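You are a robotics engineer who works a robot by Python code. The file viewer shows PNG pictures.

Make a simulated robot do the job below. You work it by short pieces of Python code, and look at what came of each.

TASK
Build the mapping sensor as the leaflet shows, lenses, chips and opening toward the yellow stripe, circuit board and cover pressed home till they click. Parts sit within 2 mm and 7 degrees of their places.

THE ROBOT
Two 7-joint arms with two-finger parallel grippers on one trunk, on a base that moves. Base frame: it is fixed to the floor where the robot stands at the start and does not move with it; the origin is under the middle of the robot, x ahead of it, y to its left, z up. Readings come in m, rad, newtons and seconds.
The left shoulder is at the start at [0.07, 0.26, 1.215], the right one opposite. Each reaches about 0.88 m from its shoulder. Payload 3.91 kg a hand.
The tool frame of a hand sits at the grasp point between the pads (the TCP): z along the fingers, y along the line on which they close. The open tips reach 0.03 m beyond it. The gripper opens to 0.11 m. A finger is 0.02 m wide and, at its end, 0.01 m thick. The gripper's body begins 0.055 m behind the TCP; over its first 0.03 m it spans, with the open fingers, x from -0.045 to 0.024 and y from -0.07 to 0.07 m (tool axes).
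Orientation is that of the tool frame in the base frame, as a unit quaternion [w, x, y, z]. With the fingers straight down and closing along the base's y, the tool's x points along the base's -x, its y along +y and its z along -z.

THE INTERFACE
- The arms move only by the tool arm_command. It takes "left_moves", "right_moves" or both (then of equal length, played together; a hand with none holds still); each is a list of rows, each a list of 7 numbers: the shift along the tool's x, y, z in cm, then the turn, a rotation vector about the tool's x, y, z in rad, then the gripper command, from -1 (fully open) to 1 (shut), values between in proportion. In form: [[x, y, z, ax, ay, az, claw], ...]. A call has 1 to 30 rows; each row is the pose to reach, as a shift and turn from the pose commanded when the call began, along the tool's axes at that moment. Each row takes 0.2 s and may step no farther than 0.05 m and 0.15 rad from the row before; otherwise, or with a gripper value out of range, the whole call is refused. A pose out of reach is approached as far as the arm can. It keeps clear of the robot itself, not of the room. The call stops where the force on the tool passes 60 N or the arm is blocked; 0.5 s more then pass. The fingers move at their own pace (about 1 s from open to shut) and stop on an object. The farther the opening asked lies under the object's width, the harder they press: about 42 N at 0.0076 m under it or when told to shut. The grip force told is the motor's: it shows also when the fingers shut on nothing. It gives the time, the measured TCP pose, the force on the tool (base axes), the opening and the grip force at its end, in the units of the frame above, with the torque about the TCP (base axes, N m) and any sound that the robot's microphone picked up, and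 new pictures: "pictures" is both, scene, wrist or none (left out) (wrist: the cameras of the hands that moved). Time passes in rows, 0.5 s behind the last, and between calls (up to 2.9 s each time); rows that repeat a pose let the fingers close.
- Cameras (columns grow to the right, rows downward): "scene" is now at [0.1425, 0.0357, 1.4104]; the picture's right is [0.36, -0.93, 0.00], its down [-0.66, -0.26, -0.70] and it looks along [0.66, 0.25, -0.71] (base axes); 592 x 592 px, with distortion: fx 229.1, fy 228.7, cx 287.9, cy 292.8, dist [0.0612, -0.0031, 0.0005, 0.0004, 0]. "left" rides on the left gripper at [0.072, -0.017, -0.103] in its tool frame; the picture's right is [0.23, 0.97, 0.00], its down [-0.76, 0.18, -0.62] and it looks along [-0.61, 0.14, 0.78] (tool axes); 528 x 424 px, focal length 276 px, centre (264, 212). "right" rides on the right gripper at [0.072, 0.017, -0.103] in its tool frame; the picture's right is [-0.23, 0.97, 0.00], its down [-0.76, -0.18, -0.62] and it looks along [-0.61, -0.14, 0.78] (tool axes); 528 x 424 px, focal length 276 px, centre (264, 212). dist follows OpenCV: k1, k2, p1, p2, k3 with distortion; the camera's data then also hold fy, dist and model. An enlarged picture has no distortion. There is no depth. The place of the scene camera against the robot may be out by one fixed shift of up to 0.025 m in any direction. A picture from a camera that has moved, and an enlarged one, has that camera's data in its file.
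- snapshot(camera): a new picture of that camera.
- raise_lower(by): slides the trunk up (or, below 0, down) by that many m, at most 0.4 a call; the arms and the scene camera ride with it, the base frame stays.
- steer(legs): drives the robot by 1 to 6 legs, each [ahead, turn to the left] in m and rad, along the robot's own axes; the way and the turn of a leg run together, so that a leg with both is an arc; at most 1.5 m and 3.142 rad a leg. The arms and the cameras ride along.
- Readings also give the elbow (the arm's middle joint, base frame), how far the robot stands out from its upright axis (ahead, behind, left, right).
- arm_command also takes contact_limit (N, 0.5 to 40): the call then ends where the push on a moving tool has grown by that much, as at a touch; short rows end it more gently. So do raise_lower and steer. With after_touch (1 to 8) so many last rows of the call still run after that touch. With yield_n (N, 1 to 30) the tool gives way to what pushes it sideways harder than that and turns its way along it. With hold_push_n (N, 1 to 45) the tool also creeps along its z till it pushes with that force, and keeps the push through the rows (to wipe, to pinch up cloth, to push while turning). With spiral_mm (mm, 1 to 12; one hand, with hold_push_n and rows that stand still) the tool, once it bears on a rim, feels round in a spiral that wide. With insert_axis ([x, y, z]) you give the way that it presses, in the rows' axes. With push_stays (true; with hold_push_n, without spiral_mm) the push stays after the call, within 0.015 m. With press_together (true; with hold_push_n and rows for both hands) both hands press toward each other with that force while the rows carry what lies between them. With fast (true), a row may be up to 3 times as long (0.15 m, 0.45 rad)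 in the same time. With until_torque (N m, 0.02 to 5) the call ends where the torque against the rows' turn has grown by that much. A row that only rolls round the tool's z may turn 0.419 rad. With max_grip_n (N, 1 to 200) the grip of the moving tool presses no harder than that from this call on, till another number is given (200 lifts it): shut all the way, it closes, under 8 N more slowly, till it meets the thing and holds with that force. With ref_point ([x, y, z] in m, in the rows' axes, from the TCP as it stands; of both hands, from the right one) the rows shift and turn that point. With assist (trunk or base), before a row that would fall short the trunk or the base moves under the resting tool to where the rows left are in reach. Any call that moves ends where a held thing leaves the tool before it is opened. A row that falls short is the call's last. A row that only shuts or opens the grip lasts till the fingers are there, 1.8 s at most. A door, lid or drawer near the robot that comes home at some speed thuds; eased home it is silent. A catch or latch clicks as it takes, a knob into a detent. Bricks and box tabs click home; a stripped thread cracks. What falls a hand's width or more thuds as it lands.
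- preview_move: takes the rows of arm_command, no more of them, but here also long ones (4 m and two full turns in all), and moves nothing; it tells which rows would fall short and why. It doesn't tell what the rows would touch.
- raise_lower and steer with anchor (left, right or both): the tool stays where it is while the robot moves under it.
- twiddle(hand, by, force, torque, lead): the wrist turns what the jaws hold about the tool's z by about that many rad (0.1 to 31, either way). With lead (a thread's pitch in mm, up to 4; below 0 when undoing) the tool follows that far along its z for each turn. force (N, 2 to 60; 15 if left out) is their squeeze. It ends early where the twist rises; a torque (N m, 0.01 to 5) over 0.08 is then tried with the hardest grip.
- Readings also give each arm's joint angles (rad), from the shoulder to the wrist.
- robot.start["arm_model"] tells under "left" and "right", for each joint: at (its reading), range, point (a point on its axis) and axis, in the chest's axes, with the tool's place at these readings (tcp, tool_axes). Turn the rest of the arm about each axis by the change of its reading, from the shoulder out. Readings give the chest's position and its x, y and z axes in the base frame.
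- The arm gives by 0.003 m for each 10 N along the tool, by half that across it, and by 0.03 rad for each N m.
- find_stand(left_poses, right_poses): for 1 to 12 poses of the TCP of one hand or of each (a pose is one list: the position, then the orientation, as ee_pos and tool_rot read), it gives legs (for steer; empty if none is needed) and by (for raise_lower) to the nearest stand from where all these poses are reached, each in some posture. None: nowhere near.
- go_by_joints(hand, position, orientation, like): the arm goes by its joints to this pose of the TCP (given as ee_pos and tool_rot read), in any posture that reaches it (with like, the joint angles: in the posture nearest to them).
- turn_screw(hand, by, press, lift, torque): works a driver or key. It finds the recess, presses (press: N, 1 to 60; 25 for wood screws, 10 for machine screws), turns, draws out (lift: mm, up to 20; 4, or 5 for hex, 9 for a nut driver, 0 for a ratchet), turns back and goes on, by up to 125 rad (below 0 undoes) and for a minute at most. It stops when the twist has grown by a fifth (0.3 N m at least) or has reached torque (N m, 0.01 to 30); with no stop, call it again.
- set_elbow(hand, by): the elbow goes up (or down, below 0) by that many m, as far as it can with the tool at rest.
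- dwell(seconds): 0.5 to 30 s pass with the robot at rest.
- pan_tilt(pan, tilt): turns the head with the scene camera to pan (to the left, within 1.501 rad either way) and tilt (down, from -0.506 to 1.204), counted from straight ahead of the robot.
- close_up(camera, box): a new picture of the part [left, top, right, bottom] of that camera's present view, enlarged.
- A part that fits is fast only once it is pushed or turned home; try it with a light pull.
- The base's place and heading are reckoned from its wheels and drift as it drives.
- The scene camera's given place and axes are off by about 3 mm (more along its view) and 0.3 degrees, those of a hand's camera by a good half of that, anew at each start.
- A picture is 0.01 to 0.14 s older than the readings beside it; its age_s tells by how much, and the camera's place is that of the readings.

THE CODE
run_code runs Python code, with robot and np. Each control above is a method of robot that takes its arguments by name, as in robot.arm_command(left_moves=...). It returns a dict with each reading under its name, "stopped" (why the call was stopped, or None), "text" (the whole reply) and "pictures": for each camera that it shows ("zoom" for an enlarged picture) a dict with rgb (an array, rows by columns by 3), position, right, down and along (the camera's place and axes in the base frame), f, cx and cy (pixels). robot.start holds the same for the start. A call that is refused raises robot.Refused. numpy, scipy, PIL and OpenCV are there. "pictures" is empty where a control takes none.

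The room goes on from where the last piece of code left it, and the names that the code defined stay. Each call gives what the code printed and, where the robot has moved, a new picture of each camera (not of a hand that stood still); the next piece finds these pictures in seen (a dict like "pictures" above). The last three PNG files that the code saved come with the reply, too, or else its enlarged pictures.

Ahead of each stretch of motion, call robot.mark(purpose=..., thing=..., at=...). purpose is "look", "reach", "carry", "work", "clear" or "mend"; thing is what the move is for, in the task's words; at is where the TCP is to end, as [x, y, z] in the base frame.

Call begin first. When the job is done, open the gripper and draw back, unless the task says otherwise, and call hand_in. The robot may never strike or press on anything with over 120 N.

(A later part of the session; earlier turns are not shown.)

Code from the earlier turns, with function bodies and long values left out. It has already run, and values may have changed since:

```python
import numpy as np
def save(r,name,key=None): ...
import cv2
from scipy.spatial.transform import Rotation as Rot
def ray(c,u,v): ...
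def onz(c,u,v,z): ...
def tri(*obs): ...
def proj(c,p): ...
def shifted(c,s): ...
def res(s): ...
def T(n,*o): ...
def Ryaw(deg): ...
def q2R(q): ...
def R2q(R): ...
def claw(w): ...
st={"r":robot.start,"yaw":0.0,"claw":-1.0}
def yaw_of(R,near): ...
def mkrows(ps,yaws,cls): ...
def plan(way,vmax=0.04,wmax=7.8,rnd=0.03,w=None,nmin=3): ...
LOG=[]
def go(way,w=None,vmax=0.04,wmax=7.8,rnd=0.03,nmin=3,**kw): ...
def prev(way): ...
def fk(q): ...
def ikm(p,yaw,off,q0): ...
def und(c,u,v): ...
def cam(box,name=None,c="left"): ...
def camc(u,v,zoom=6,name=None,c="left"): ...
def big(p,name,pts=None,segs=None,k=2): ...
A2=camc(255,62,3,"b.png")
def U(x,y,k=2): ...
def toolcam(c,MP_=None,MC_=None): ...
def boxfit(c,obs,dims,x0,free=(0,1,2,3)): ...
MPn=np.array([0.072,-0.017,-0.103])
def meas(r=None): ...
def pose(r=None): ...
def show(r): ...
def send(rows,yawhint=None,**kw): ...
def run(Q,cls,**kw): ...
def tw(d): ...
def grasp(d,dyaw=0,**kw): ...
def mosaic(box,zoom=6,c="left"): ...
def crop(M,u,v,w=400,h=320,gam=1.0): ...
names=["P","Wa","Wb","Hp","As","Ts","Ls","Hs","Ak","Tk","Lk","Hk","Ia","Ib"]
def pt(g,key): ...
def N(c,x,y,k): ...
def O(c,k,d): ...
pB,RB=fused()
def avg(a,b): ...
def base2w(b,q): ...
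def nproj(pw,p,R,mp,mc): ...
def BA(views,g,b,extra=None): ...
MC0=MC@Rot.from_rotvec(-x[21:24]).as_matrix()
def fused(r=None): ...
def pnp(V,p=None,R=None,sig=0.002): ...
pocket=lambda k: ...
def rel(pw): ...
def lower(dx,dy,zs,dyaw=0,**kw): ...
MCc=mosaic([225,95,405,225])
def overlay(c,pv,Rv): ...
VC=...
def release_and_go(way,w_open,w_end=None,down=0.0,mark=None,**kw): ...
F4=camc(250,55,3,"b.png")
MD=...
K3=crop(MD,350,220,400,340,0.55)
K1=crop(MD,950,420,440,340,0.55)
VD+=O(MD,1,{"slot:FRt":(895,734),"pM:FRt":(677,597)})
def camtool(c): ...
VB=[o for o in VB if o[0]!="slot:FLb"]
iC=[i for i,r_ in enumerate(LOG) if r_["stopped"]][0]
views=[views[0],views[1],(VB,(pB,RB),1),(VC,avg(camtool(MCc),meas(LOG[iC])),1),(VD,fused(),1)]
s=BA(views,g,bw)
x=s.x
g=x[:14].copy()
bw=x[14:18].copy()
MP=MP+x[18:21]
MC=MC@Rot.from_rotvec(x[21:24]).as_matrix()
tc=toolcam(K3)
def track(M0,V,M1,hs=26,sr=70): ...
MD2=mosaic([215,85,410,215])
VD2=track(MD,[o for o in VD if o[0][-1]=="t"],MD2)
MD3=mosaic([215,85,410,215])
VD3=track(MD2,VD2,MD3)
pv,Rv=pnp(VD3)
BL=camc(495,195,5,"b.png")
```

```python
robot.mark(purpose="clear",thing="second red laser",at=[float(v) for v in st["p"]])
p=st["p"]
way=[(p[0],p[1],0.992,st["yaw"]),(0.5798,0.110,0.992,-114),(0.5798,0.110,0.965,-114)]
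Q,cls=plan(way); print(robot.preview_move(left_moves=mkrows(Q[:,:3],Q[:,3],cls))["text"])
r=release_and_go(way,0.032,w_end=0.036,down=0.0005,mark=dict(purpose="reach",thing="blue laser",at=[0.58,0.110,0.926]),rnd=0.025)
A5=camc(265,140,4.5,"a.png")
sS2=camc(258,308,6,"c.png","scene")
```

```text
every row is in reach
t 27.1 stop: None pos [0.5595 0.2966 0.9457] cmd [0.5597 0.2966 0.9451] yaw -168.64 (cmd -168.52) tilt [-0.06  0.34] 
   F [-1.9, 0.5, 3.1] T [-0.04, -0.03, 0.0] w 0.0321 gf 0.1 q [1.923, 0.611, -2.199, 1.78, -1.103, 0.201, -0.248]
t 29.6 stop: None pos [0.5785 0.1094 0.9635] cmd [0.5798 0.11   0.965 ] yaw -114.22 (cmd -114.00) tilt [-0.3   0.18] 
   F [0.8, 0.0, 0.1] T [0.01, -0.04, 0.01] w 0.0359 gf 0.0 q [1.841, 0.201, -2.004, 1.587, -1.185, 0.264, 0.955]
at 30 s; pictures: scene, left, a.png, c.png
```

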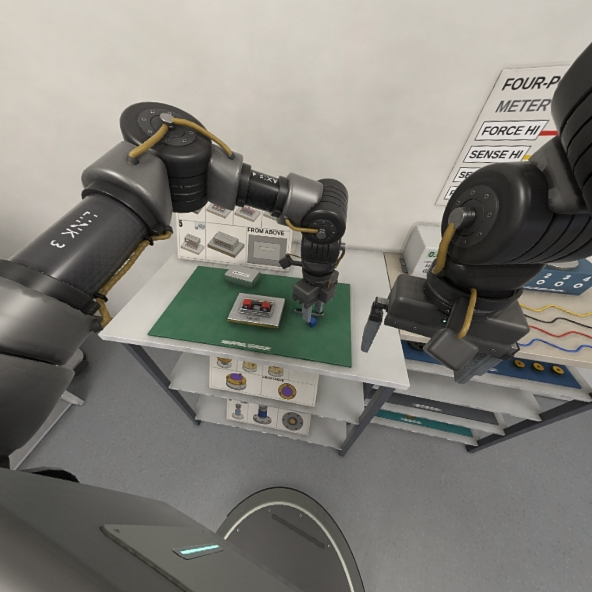

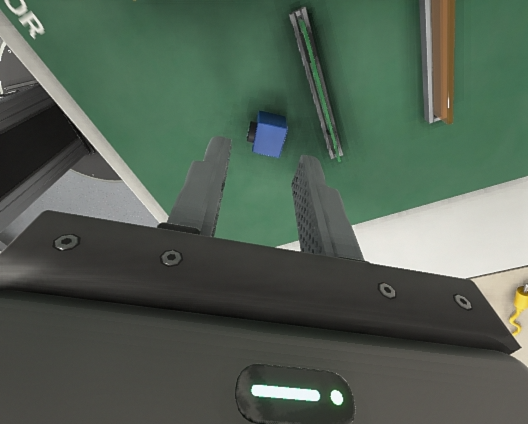

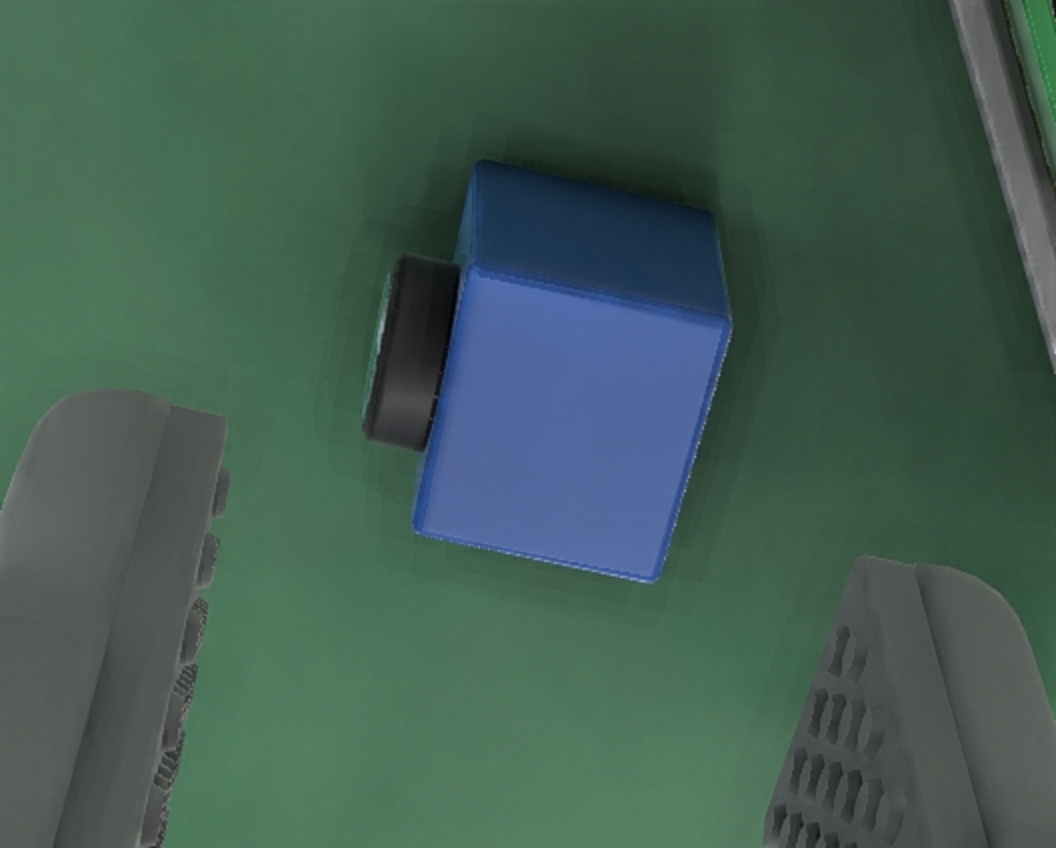

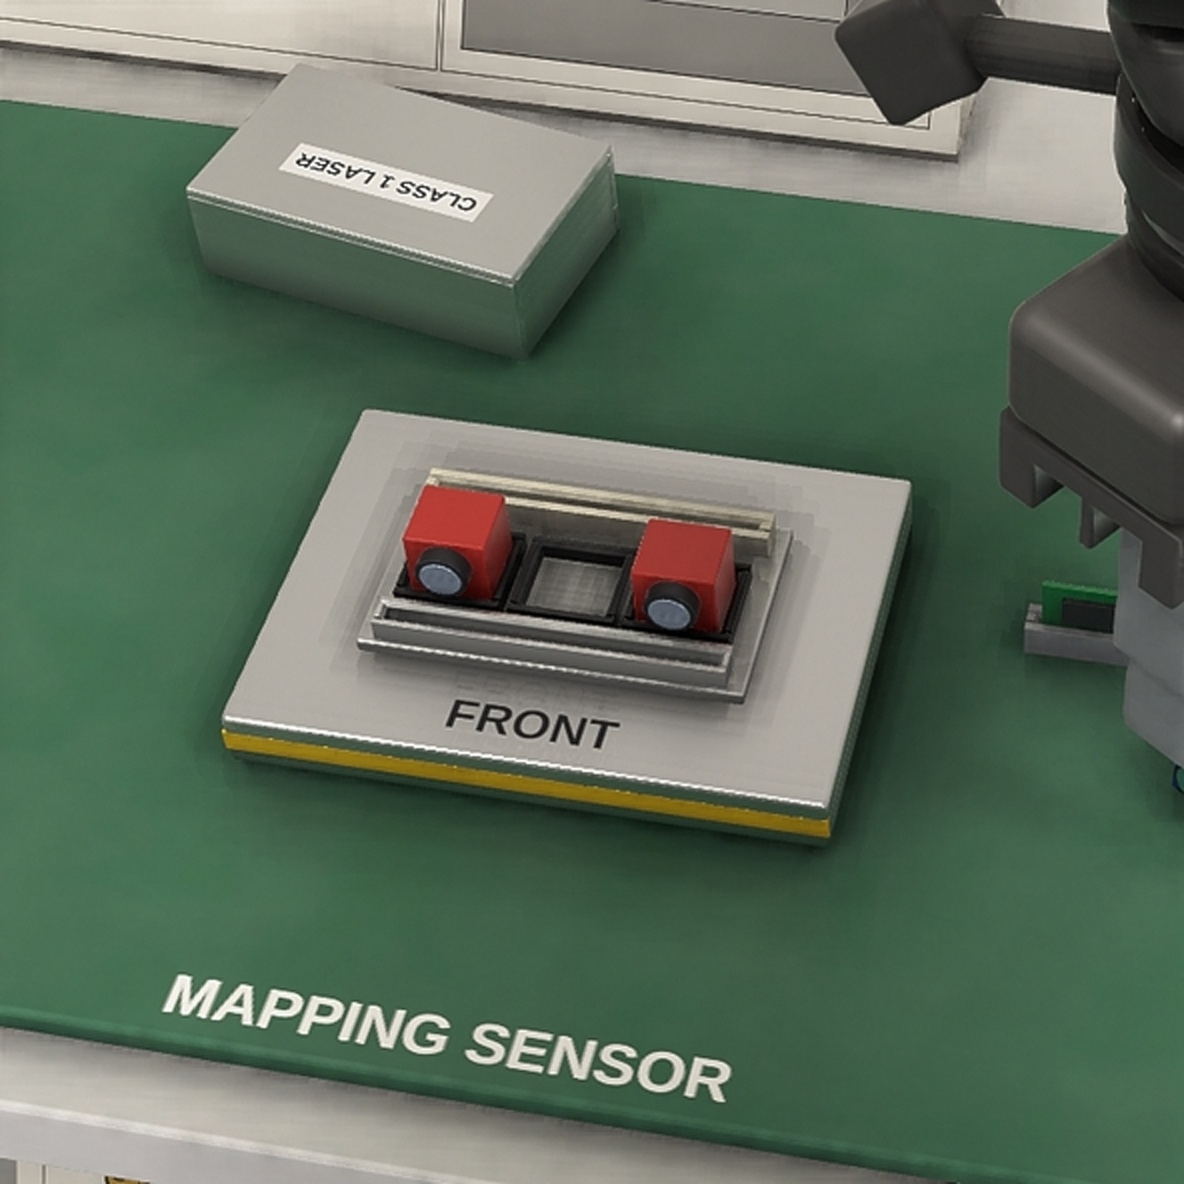

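```python
obs=[((.5,-.5,0),U(469,263)),((.5,.5,0),U(733,322)),((-.5,.5,0),U(657,584)),((-.5,-.5,0),U(411,533)),((.5,-.5,1),U(477,157)),((.5,.5,1),U(713,211))]
X,e=boxfit(toolcam(A5),obs,np.array([.02,.018,.02]),[0,0,0.058,0]); print(X,np.degrees(X[3]),np.round(e,1))
for dz in (0.007,0.008,0.009,0.01):
    print(dz,[onz(toolcam(A5),*U(*q),X[2]+dz)-X[:3] for q in [(401,254),(363,436),(458,266),(421,451)]])
P5=mosaic([280,0,470,170],zoom=3); P5["fused"]=fused(); big(P5,"b.png",k=2)
d=[X[0],X[1]-0.0022,X[2]-0.0205]
robot.mark(purpose="reach",thing="blue laser",at=[float(v) for v in tw(d)])
r=grasp(d,-np.degrees(X[3]),max_grip_n=15)
G3=camc(265,170,5,"a.png")
```

```text
[ 0.0019  0.0035  0.0581 -0.0054] -0.3066162960299043 [ 0.4 -1.2  0.2 -1.3  0.1 -0.  -0.2 -0.  -1.5  1.2  0.9  1.7]
0.007 [array([ 0.0068, -0.0133,  0.007 ]), array([-0.0068, -0.0133,  0.007 ]), array([ 0.0068, -0.0093,  0.007 ]), array([-0.007 , -0.0091,  0.007 ])]
0.008 [array([ 0.0064, -0.0133,  0.008 ]), array([-0.0073, -0.0133,  0.008 ]), array([ 0.0065, -0.0093,  0.008 ]), array([-0.0074, -0.009 ,  0.008 ])]
0.009 [array([ 0.006 , -0.0132,  0.009 ]), array([-0.0077, -0.0133,  0.009 ]), array([ 0.0061, -0.0092,  0.009 ]), array([-0.0079, -0.0089,  0.009 ])]
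0.01 [array([ 0.0057, -0.0132,  0.01  ]), array([-0.0082, -0.0132,  0.01  ]), array([ 0.0057, -0.0091,  0.01  ]), array([-0.0083, -0.0089,  0.01  ])]
t 32.6 stop: None pos [0.5803 0.1117 0.9269] cmd [0.5818 0.1112 0.9274] yaw -113.77 (cmd -113.69) tilt [-0.1   0.05] 
   F [-0.1, -0.7, 1.4] T [-0.03, 0.02, -0.01] w 0.0216 gf 12.0 q [1.773, 0.194, -2.026, 1.557, -1.157, 0.204, 0.944]
at 33 s; pictures: scene, left, b.png, a.png
```

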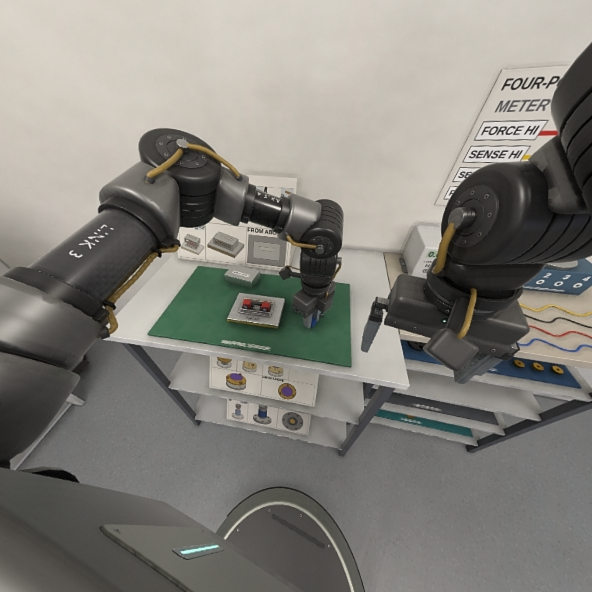

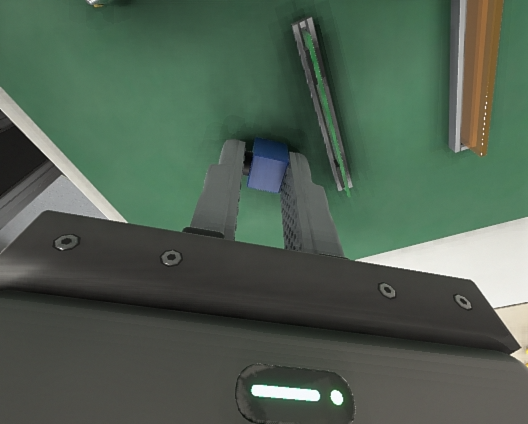

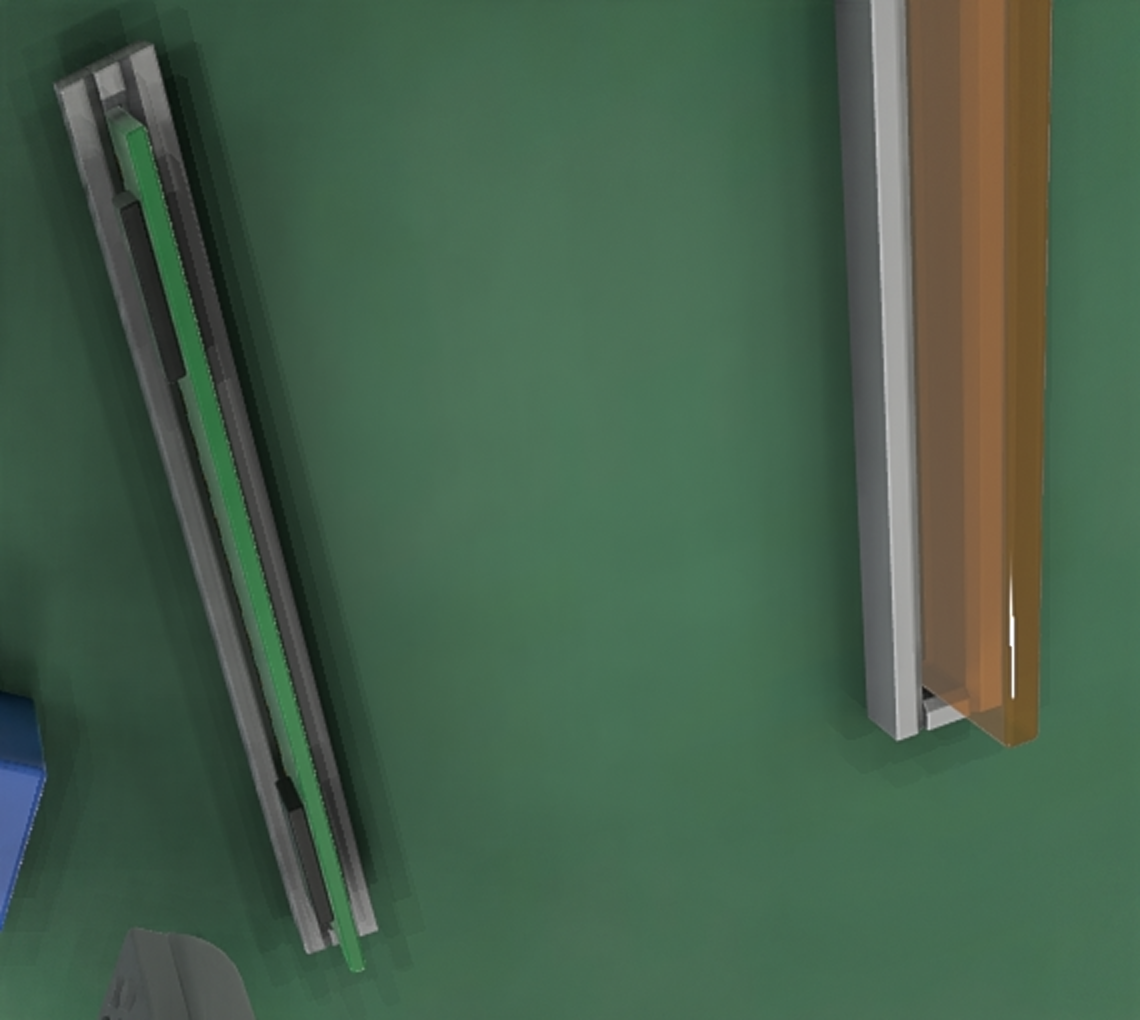

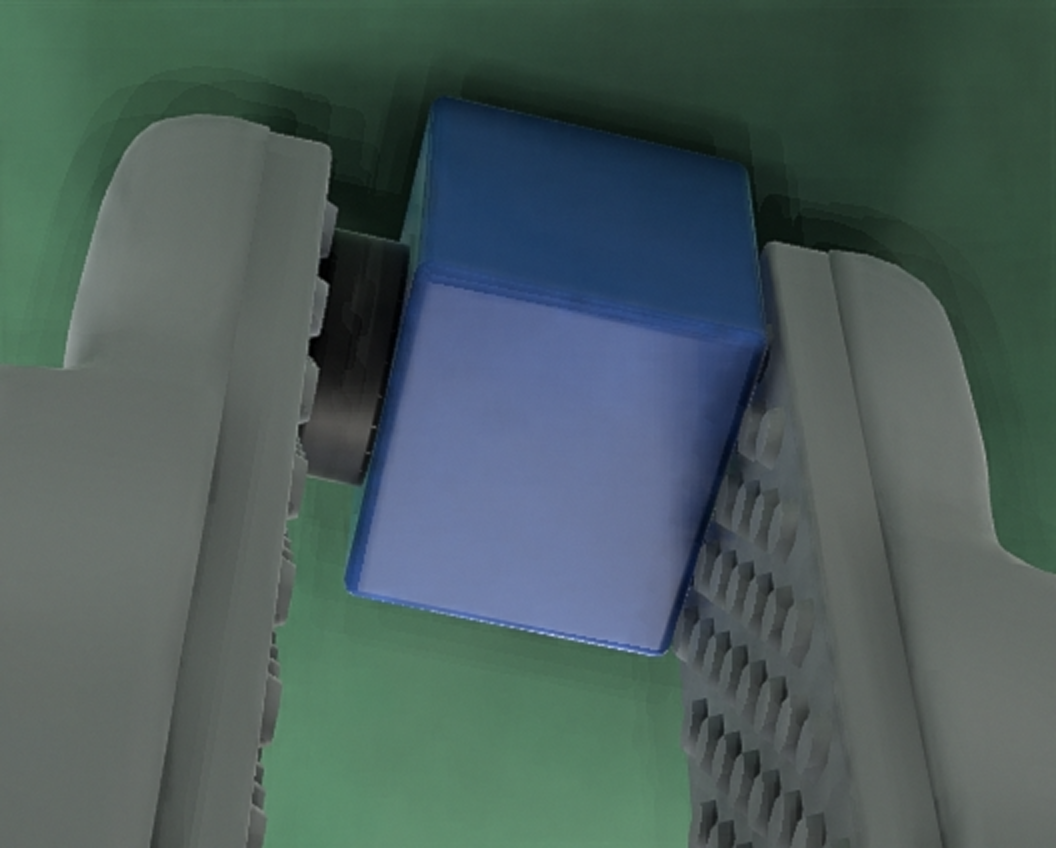

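```python
obs=[((.5,-.5,0),U(421,267)),((.5,.5,0),U(769,338)),((-.5,.5,0),U(667,658)),((-.5,-.5,0),U(343,594)),((.5,-.5,1),U(434,94)),((.5,.5,1),U(749,164))]
XG,e=boxfit(toolcam(G3),obs,np.array([.02,.018,.02]),[0,0,0.02,0]); print(XG,np.degrees(XG[3]),np.round(e,1))
ye=np.degrees(bw[3])-90
t=pocket(0)-Ryaw(ye)@np.array([XG[0],XG[1],0])+[0.0007,0,0]; p=st["p"]; y=st["yaw"]
way=[(p[0],p[1],0.992,y),(t[0],t[1],0.992,ye),(t[0],t[1],0.957,ye)]
robot.mark(purpose="carry",thing="blue laser",at=[float(t[0]),float(t[1]),0.948])
r=go(way,rnd=0.02,vmax=0.03)
ME=mosaic([200,50,340,240]); big(ME,"d.png",k=1)
pv,Rv=fused(); big(ME,"e.png",k=1,segs=overlay(ME,pv,Rv))
sS2=camc(258,308,6,"c.png","scene")
```

```text
[-0.0008  0.0025  0.0212  0.0034] 0.1963466543155103 [ 0.2 -2.3  1.7 -0.2  0.4 -0.   0.3  0.2 -1.4  1.2 -1.3  1.4]
t 35.1 stop: None pos [0.562  0.2709 0.9565] cmd [0.5622 0.2705 0.957 ] yaw -78.99 (cmd -78.81) tilt [-0.03  0.  ] 
   F [-0.4, 0.2, 0.1] T [0.01, -0.03, 0.01] w 0.0216 gf 12.3 q [1.848, 0.595, -2.019, 1.772, -1.243, 0.168, 1.344]
at 35 s; pictures: scene, left, d.png, e.png, c.png
```

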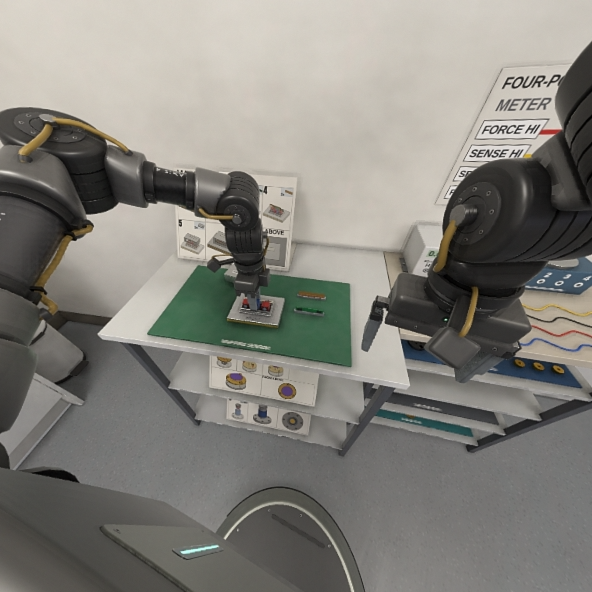

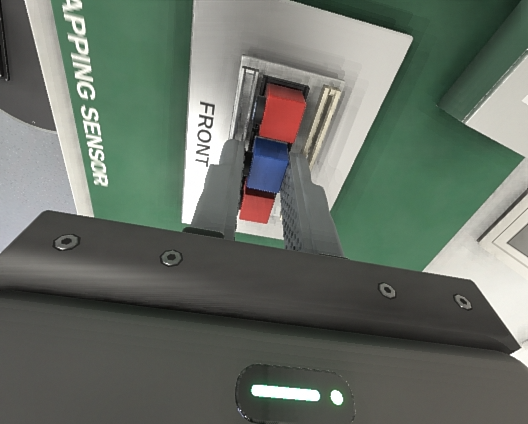

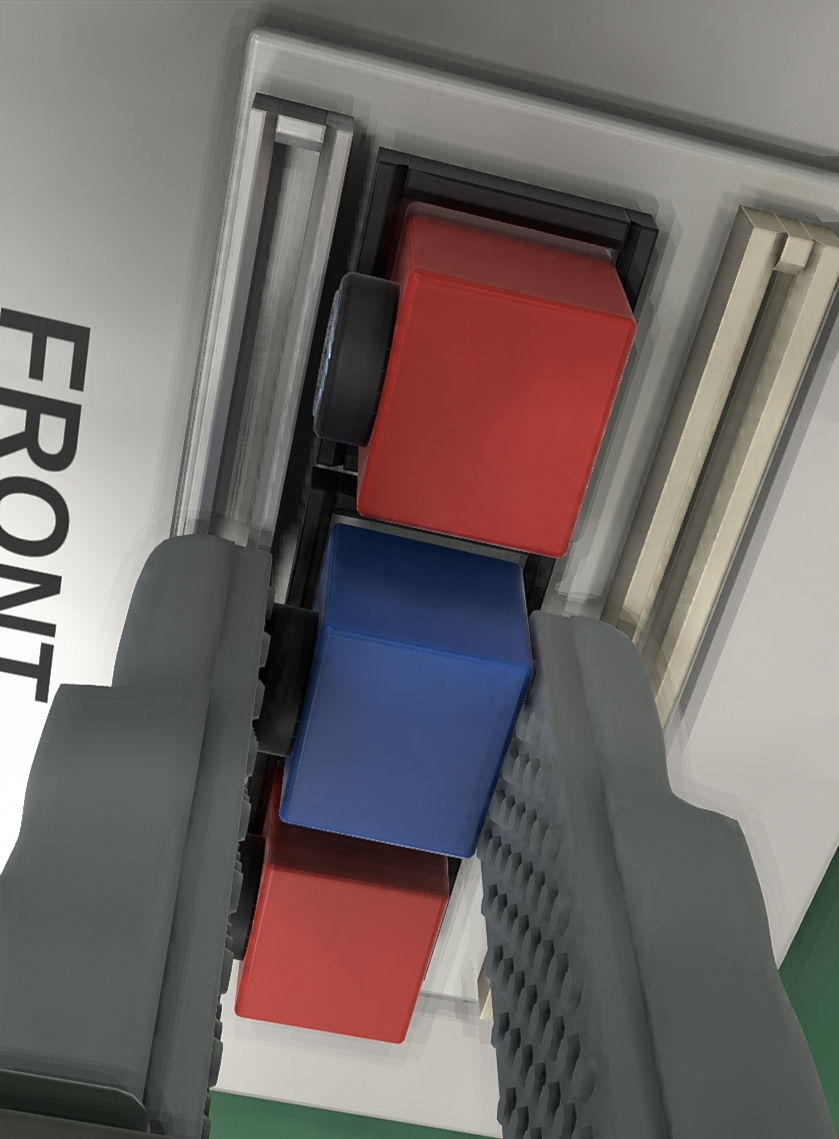

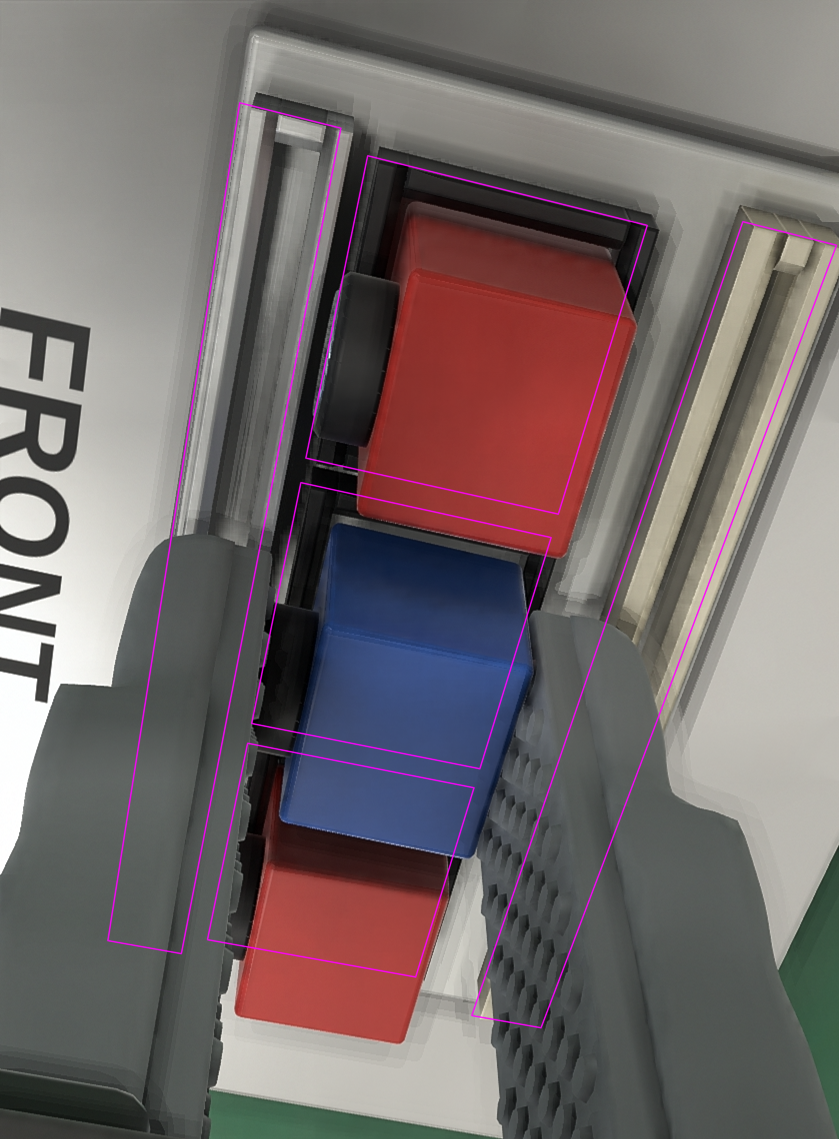

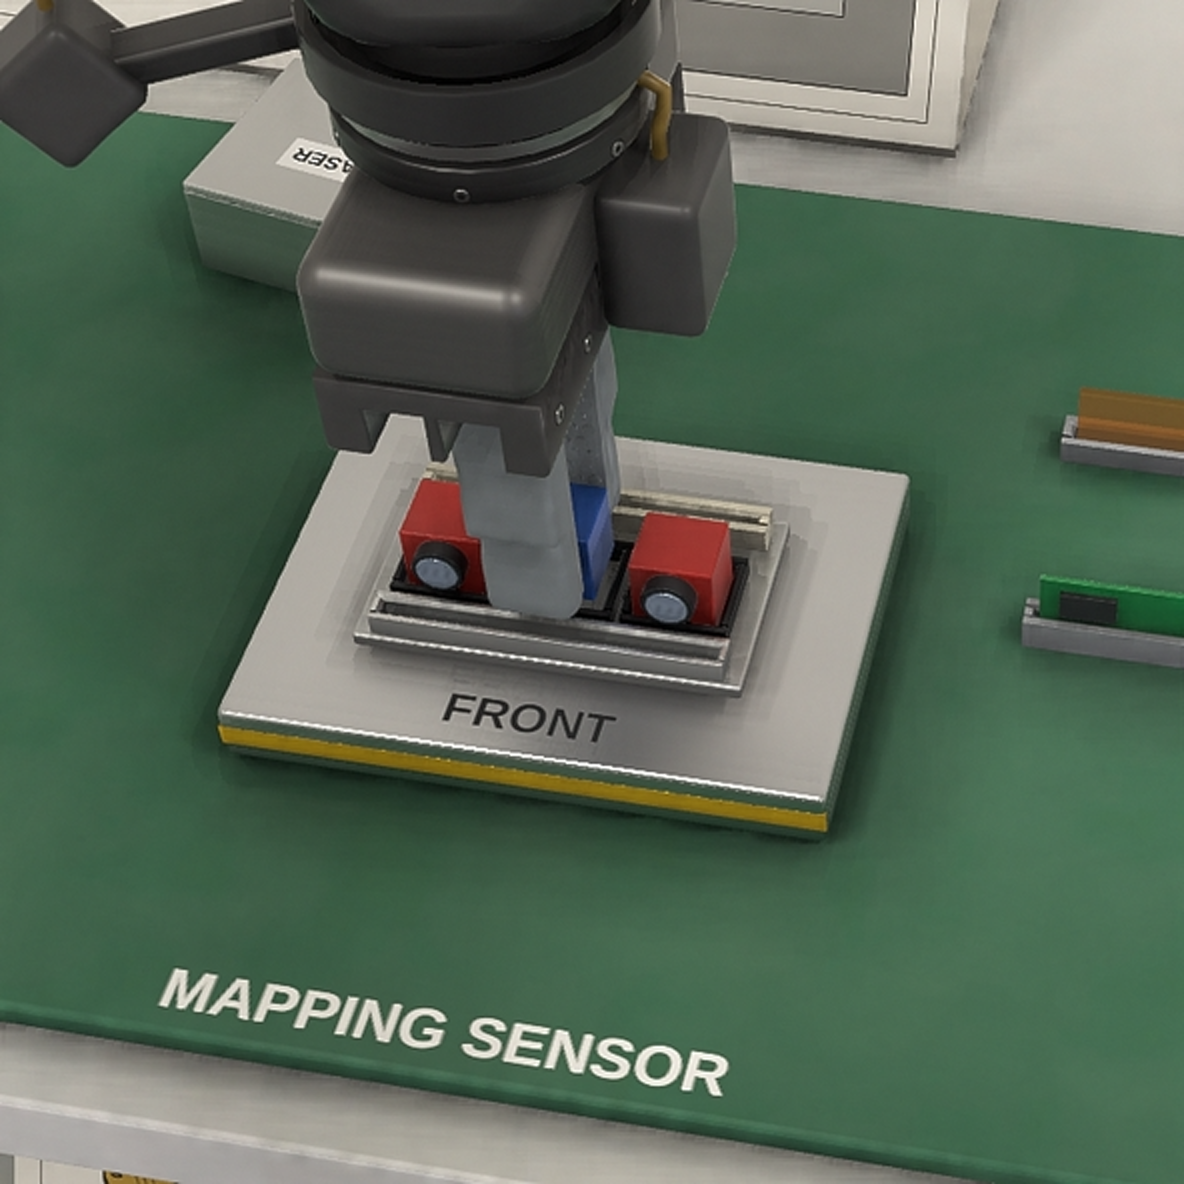

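```python
ME=mosaic([215,55,350,235])
K3=crop(ME,320,150,400,260,0.6); big(K3,"a.png",k=3)
K1=crop(ME,620,220,380,260,0.6); big(K1,"b.png",k=3)
K2=crop(ME,340,540,400,300,0.5); big(K2,"c.png",k=3)
```

```text
at 35 s; pictures: a.png, b.png, c.png
```

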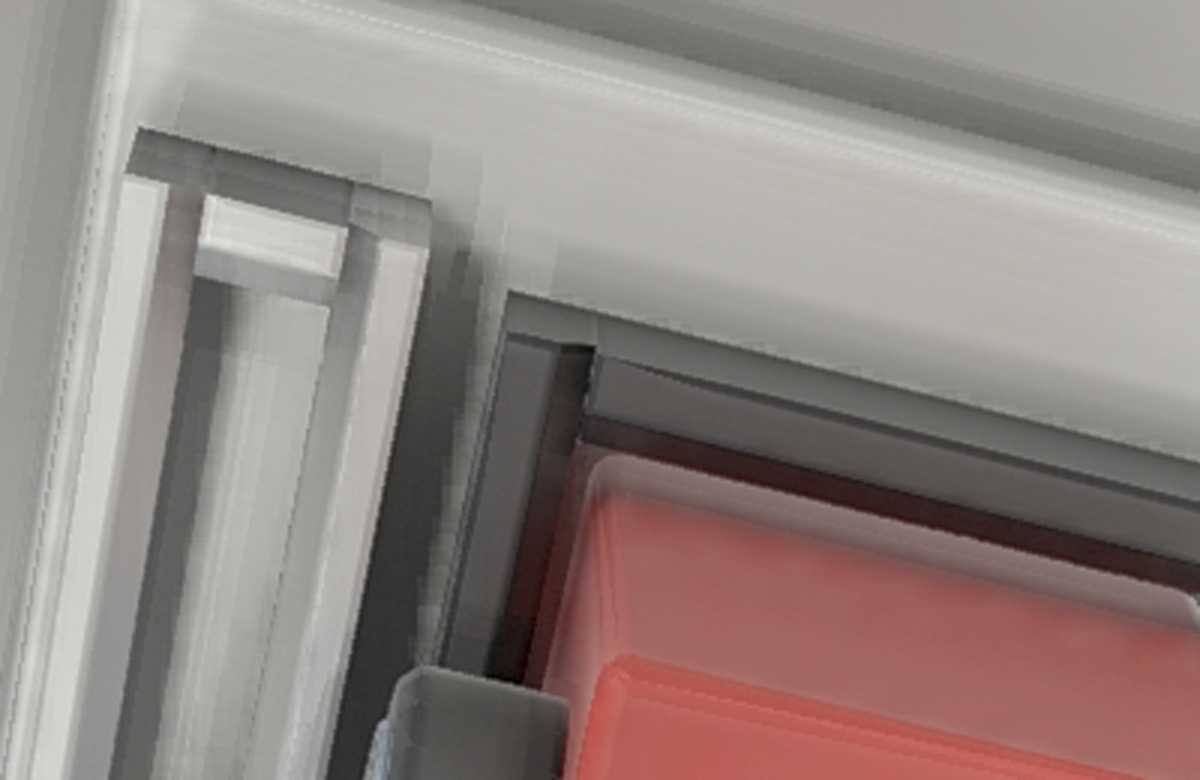

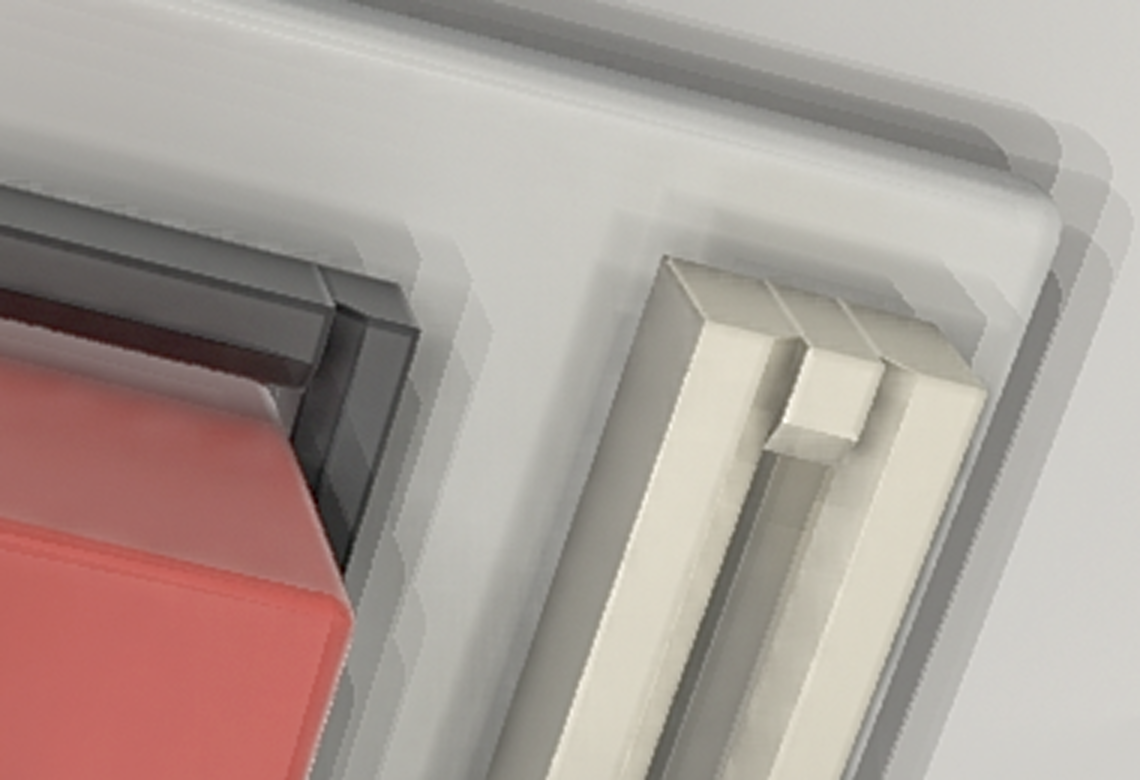

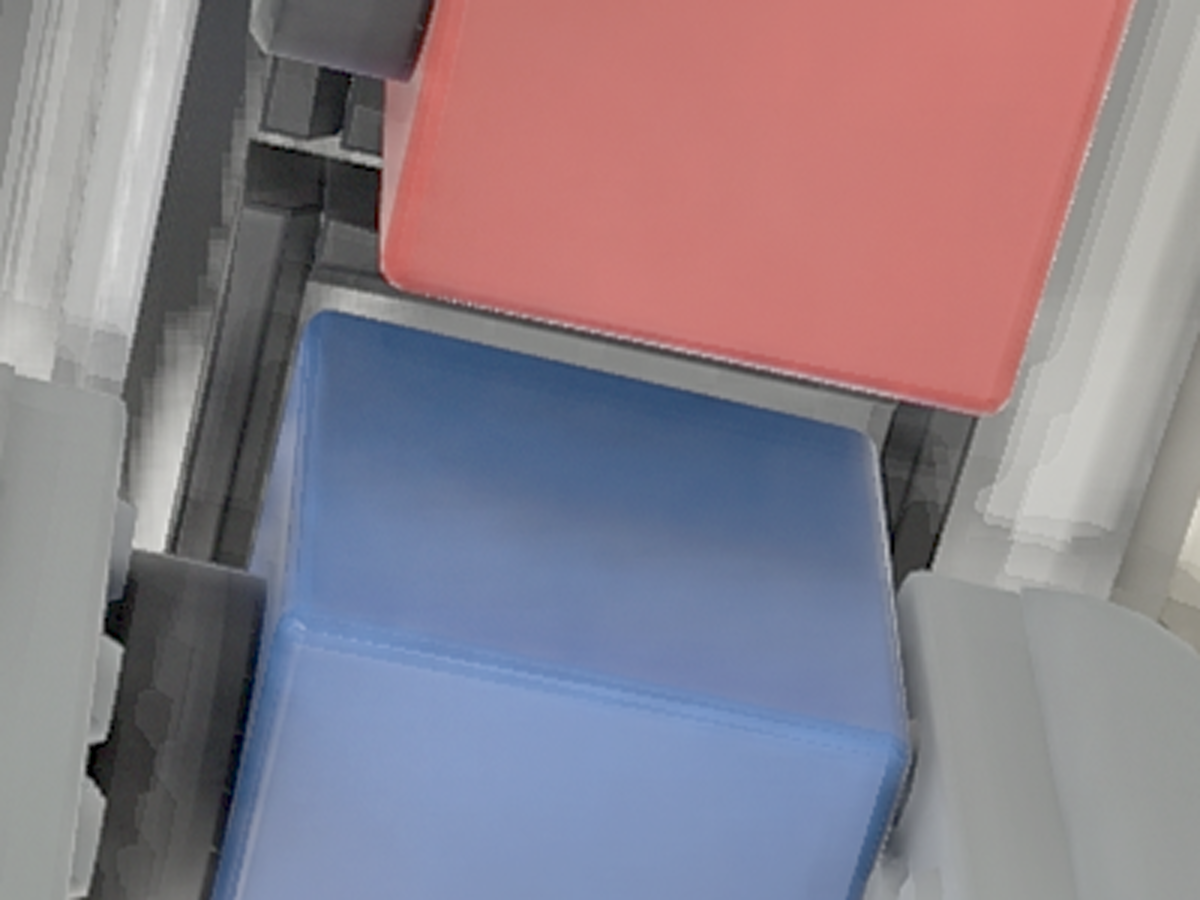

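```python
VE=O(K3,3,{"slot:FLt":(124,173),"slot:FLb":(140,127),"slot:BLt":(428,249),"slot:BLb":(432,202),"pL:FLt":(505,332),"pL:FLb":(510,290)})
VE+=O(K1,3,{"pL:BLt":(420,330),"pL:BLb":(401,285),"sock:FLt":(705,320),"sock:FLb":(667,255),"sock:BLt":(987,389),"sock:BLb":(934,324)})
VE+=O(K2,3,{"pM:FLt":(243,203),"pM:FLb":(251,140)})
pv,Rv=pnp(VE); print("pocket M floor in tool",rel(pocket(0)),"yaw",yaw_of(Rv,-79)+90-np.degrees(bw[3]),Rv[:,2])
tc=toolcam(K2)
for z in (0.039,0.040,0.041):
    a=onz(tc,*U(310,306,3),z); b=onz(tc,*U(873,433,3),z); print(z,a,b,np.linalg.norm(a-b))
big(ME,"e.png",k=1,segs=overlay(ME,pv,Rv))
```

```text
pnp d [-0.96 -0.12 -0.32  0.07  0.85 -0.15] res [ 0.3  0.1 -0.4  0.1  0.1  0.2 -0.1 -0.3  1.1 -0.  -0.4  0.2 -0.1  0.2 -1.2 -0.1  0.6 -0.1 -0.8 -0.1  0.3  0.5  0.4 -0.3  0.3 -0.6 -0.5  0.2]
pocket M floor in tool [-0.0011  0.0029  0.0473] yaw -0.1902479396198462 [-0.0009 -0.0005 -1.    ]
0.039 [ 0.0103 -0.0066  0.039 ] [0.0102 0.011  0.039 ] 0.017599269883078788
0.04 [ 0.0099 -0.0065  0.04  ] [0.0098 0.0112 0.04  ] 0.01772321870814471
0.041 [ 0.0095 -0.0064  0.041 ] [0.0094 0.0114 0.041 ] 0.01784716753321063
at 35 s; pictures: e.png
```

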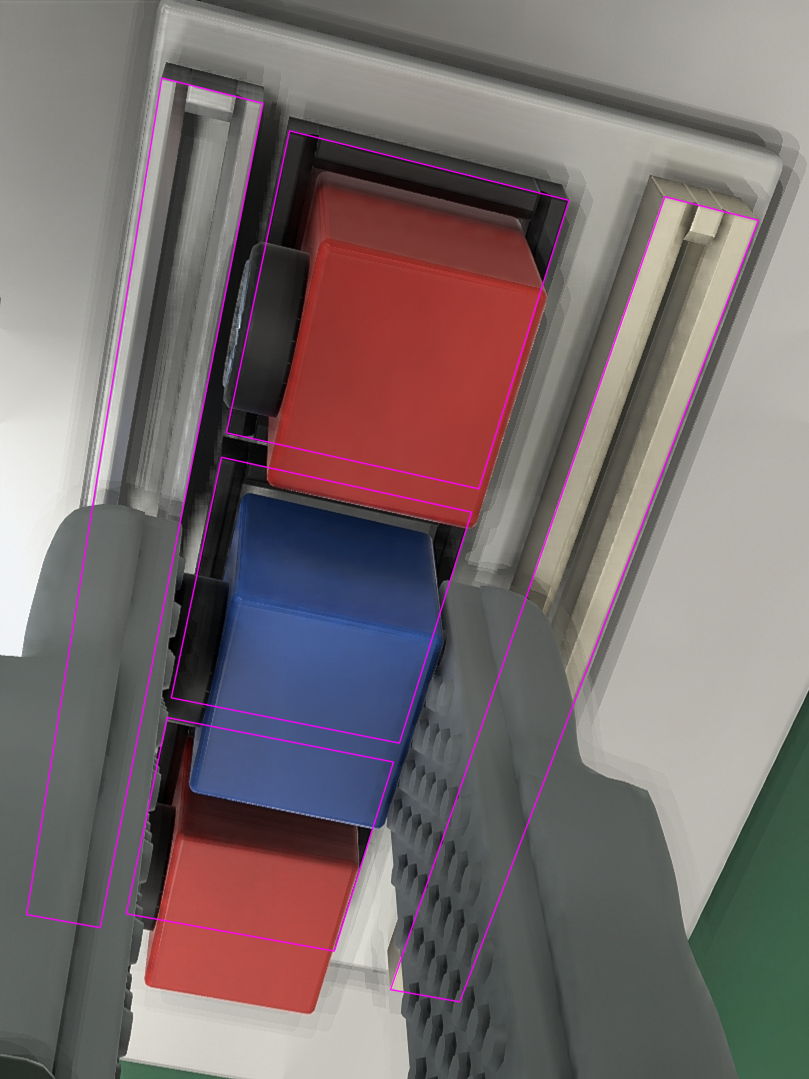

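```python
robot.mark(purpose="carry",thing="blue laser",at=[float(v) for v in tw([-0.0007,0.0005,0.0075])])
r=lower(-0.0007,0.0005,[0.8,2,3.4,4.8,6,7,7.6],contact_limit=5)
ME2=mosaic([215,55,350,235]); VE2=track(ME,VE,ME2); print([o[0] for o in VE2])
pv,Rv=pnp(VE2); print("pocket M floor in tool",rel(pocket(0)),"yaw",yaw_of(Rv,-79)+90-np.degrees(bw[3]))
big(ME2,"a.png",k=1,segs=overlay(ME2,pv,Rv))
```

```text
t 36.7 stop: None pos [0.5618 0.27   0.949 ] cmd [0.5628 0.2699 0.9494] yaw -79.04 (cmd -78.81) tilt [-0.06 -0.04] 
   F [-0.4, 0.1, 2.2] T [-0.03, 0.04, -0.01] w 0.0216 gf 13.5 q [1.841, 0.586, -2.044, 1.766, -1.215, 0.161, 1.344]
['slot:FLt', 'slot:FLb', 'slot:BLt', 'slot:BLb', 'pL:FLt', 'pL:FLb', 'pL:BLt', 'pL:BLb', 'sock:FLt', 'sock:FLb', 'sock:BLt', 'sock:BLb', 'pM:FLt', 'pM:FLb']
pnp d [-0.23  0.08  0.53  0.97  1.29  0.33] res [-0.2  0.2 -0.2 -0.6 -0.1  0.7  0.  -0.9  1.3  0.3  0.2 -0.2 -0.1  0.6 -1.4 -0.6  0.4  0.3 -0.9 -0.3  0.6  1.3 -0.2 -0.9  0.5  0.4 -0.  -0.2]
pocket M floor in tool [-0.0004  0.0024  0.0407] yaw -0.21510804190094213
at 37 s; pictures: scene, left, a.png
```

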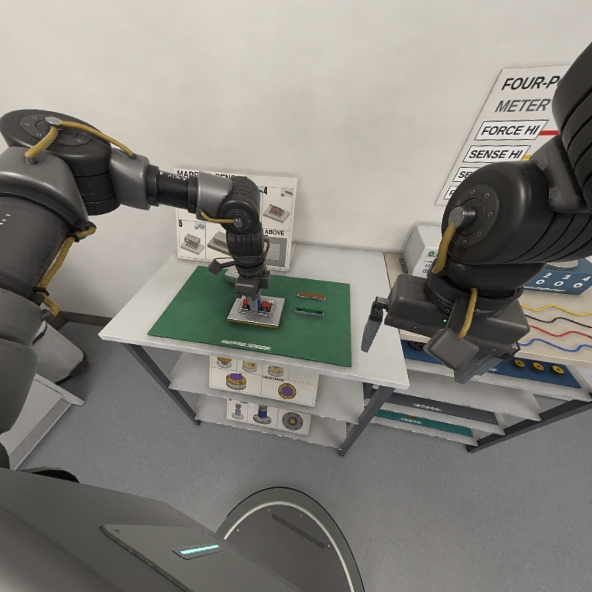

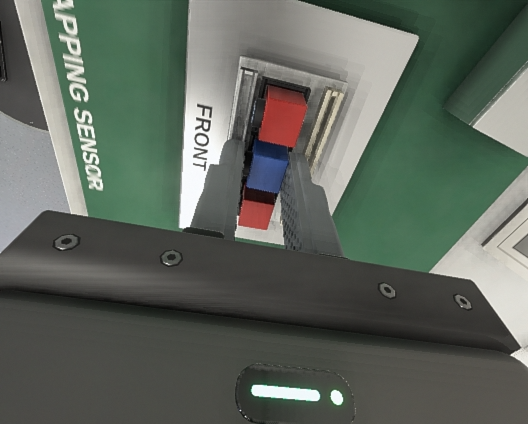

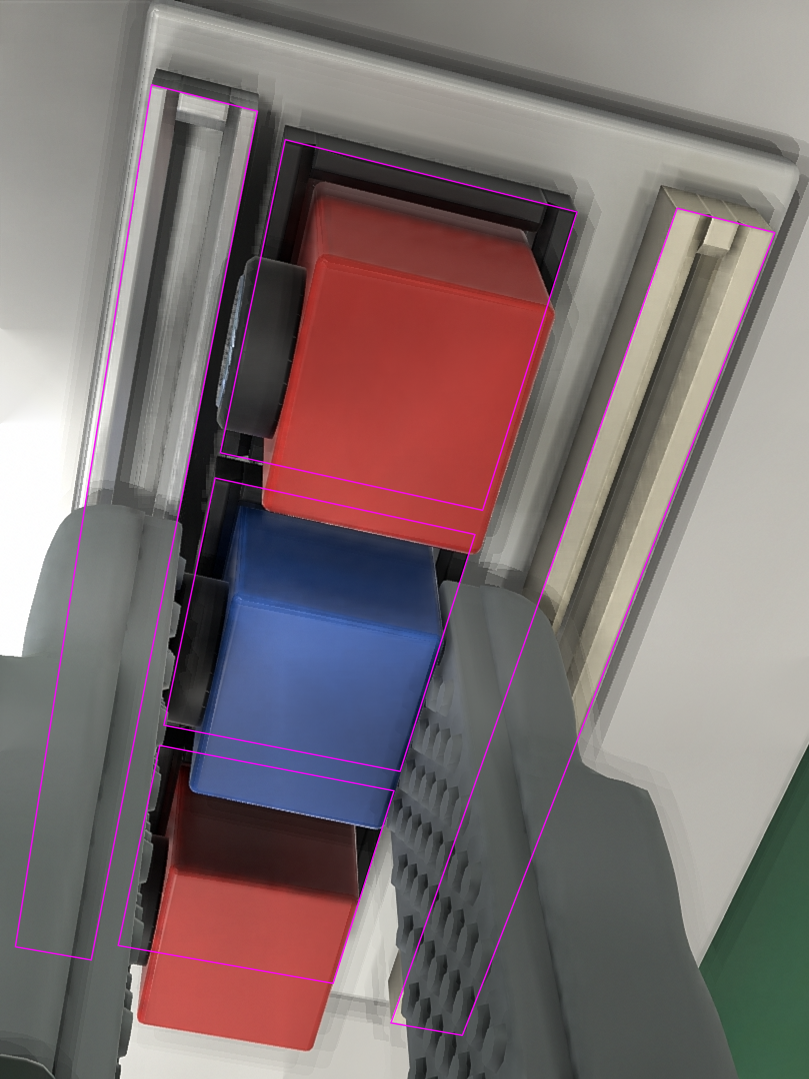

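```python
def wc(c,pr):
    p,R=pr; d=dict(c); d["position"]=p+R@MP; d["right"],d["down"],d["along"]=MC@R.T; return d
WA=wc(A2,views[1][1]); WP=wc(P5,P5["fused"]); WF=wc(F4,F4["fused"]); WB=wc(BL,BL["v"])
pl=T("pcb L",(WA,*U(977,337)),(WP,*U(135,130)),(WB,*U(792,190))); pr_=T("pcb R",(WA,*U(60,452)),(WP,*U(356,970)))
print(np.linalg.norm(pl-pr_),(pl+pr_)/2,np.degrees(np.arctan2(-(pl-pr_)[0],(pl-pr_)[1])))
T("hold FL",(WA,*U(993,256)),(WP,*U(56,92)),(WB,*U(557,126)));T("hold BL",(WA,*U(990,357)),(WP,*U(153,46)),(WB,*U(647,13)))
T("hold FR",(WA,*U(43,381)),(WP,*U(308,953)));T("hold BR",(WA,*U(69,474)),(WP,*U(378,930)))
T("hold FL bottom",(WA,*U(977,243)),(WB,*U(474,56)))
fr=T("filter R",(WF,*U(87,121)),(WP,*U(1022,744))); fl=onz(WF,*U(930,584),fr[2]); print(fl,np.linalg.norm(fl-fr),(fl+fr)/2,np.degrees(np.arctan2(-(fl-fr)[0],(fl-fr)[1])))
T("fhold FR",(WF,*U(100,17)),(WP,*U(898,740)))
```

```text
pcb L [0.608  0.1664 0.9087] [0.5 0.6 0.1]
pcb R [0.6232 0.0884 0.9087] [0.5 0.5]
0.079490957082482 [0.6156 0.1274 0.9087] 11.013084572228824
hold FL [0.6033 0.1692 0.8957] [0.5 0.4 0.1]
hold BL [0.6113 0.1708 0.8957] [0.6 0.7 0.1]
hold FR [0.6203 0.0841 0.8959] [0.5 0.5]
hold BR [0.628  0.0857 0.8962] [0.6 0.6]
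hold FL bottom [0.6032 0.1697 0.8869] [0.3 0.3]
filter R [0.6861 0.1024 0.9115] [0.3 0.3]
[0.6712 0.1788 0.9115] 0.07790101035929178 [0.6787 0.1406 0.9115] 11.050107853510506
fhold FR [0.6822 0.0976 0.8966] [0.2 0.2]
at 37 s; pictures: none, as the robot has not moved
```

```python
robot.mark(purpose="clear",thing="blue laser",at=[float(v) for v in st["p"]])
p=st["p"]; ye=11.1-180
run(np.array([[p[0],p[1],p[2],st["yaw"]]]),[claw(0.033)])
way=[(p[0],p[1],0.992,st["yaw"]),(0.6163,0.1274,0.985,ye+8),(0.6163,0.1274,0.956,ye)]
Q,cls=plan(way,w=0.094,rnd=0.025); print(len(Q),robot.preview_move(left_moves=mkrows(Q[:,:3],Q[:,3],cls))["text"])
robot.mark(purpose="reach",thing="circuit board",at=[0.616,0.1274,0.929])
r=run(Q,cls)
MP1=mosaic([160,105,370,195]); big(MP1,"a.png",k=1)
sS2=camc(258,308,6,"c.png","scene")
```

```text
t 37.3 stop: None pos [0.5626 0.2704 0.948 ] cmd [0.5628 0.2699 0.9494] yaw -79.08 (cmd -78.81) tilt [-0.05  0.02] 
   F [-0.4, 0.1, -1.0] T [0.01, -0.01, 0.0] w 0.0329 gf 0.0 q [1.84, 0.586, -2.044, 1.765, -1.213, 0.159, 1.342]
14 every row is in reach
t 40.6 stop: None pos [0.616  0.1269 0.9551] cmd [0.6163 0.1274 0.956 ] yaw -169.10 (cmd -168.90) tilt [0.02 0.37] 
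   F [0.5, 0.2, -0.2] T [-0.02, 0.02, 0.01] w 0.094 gf 0.1 q [1.887, 0.154, -2.185, 1.445, -1.049, 0.38, -0.087]
at 41 s; pictures: scene, left, a.png, c.png
```

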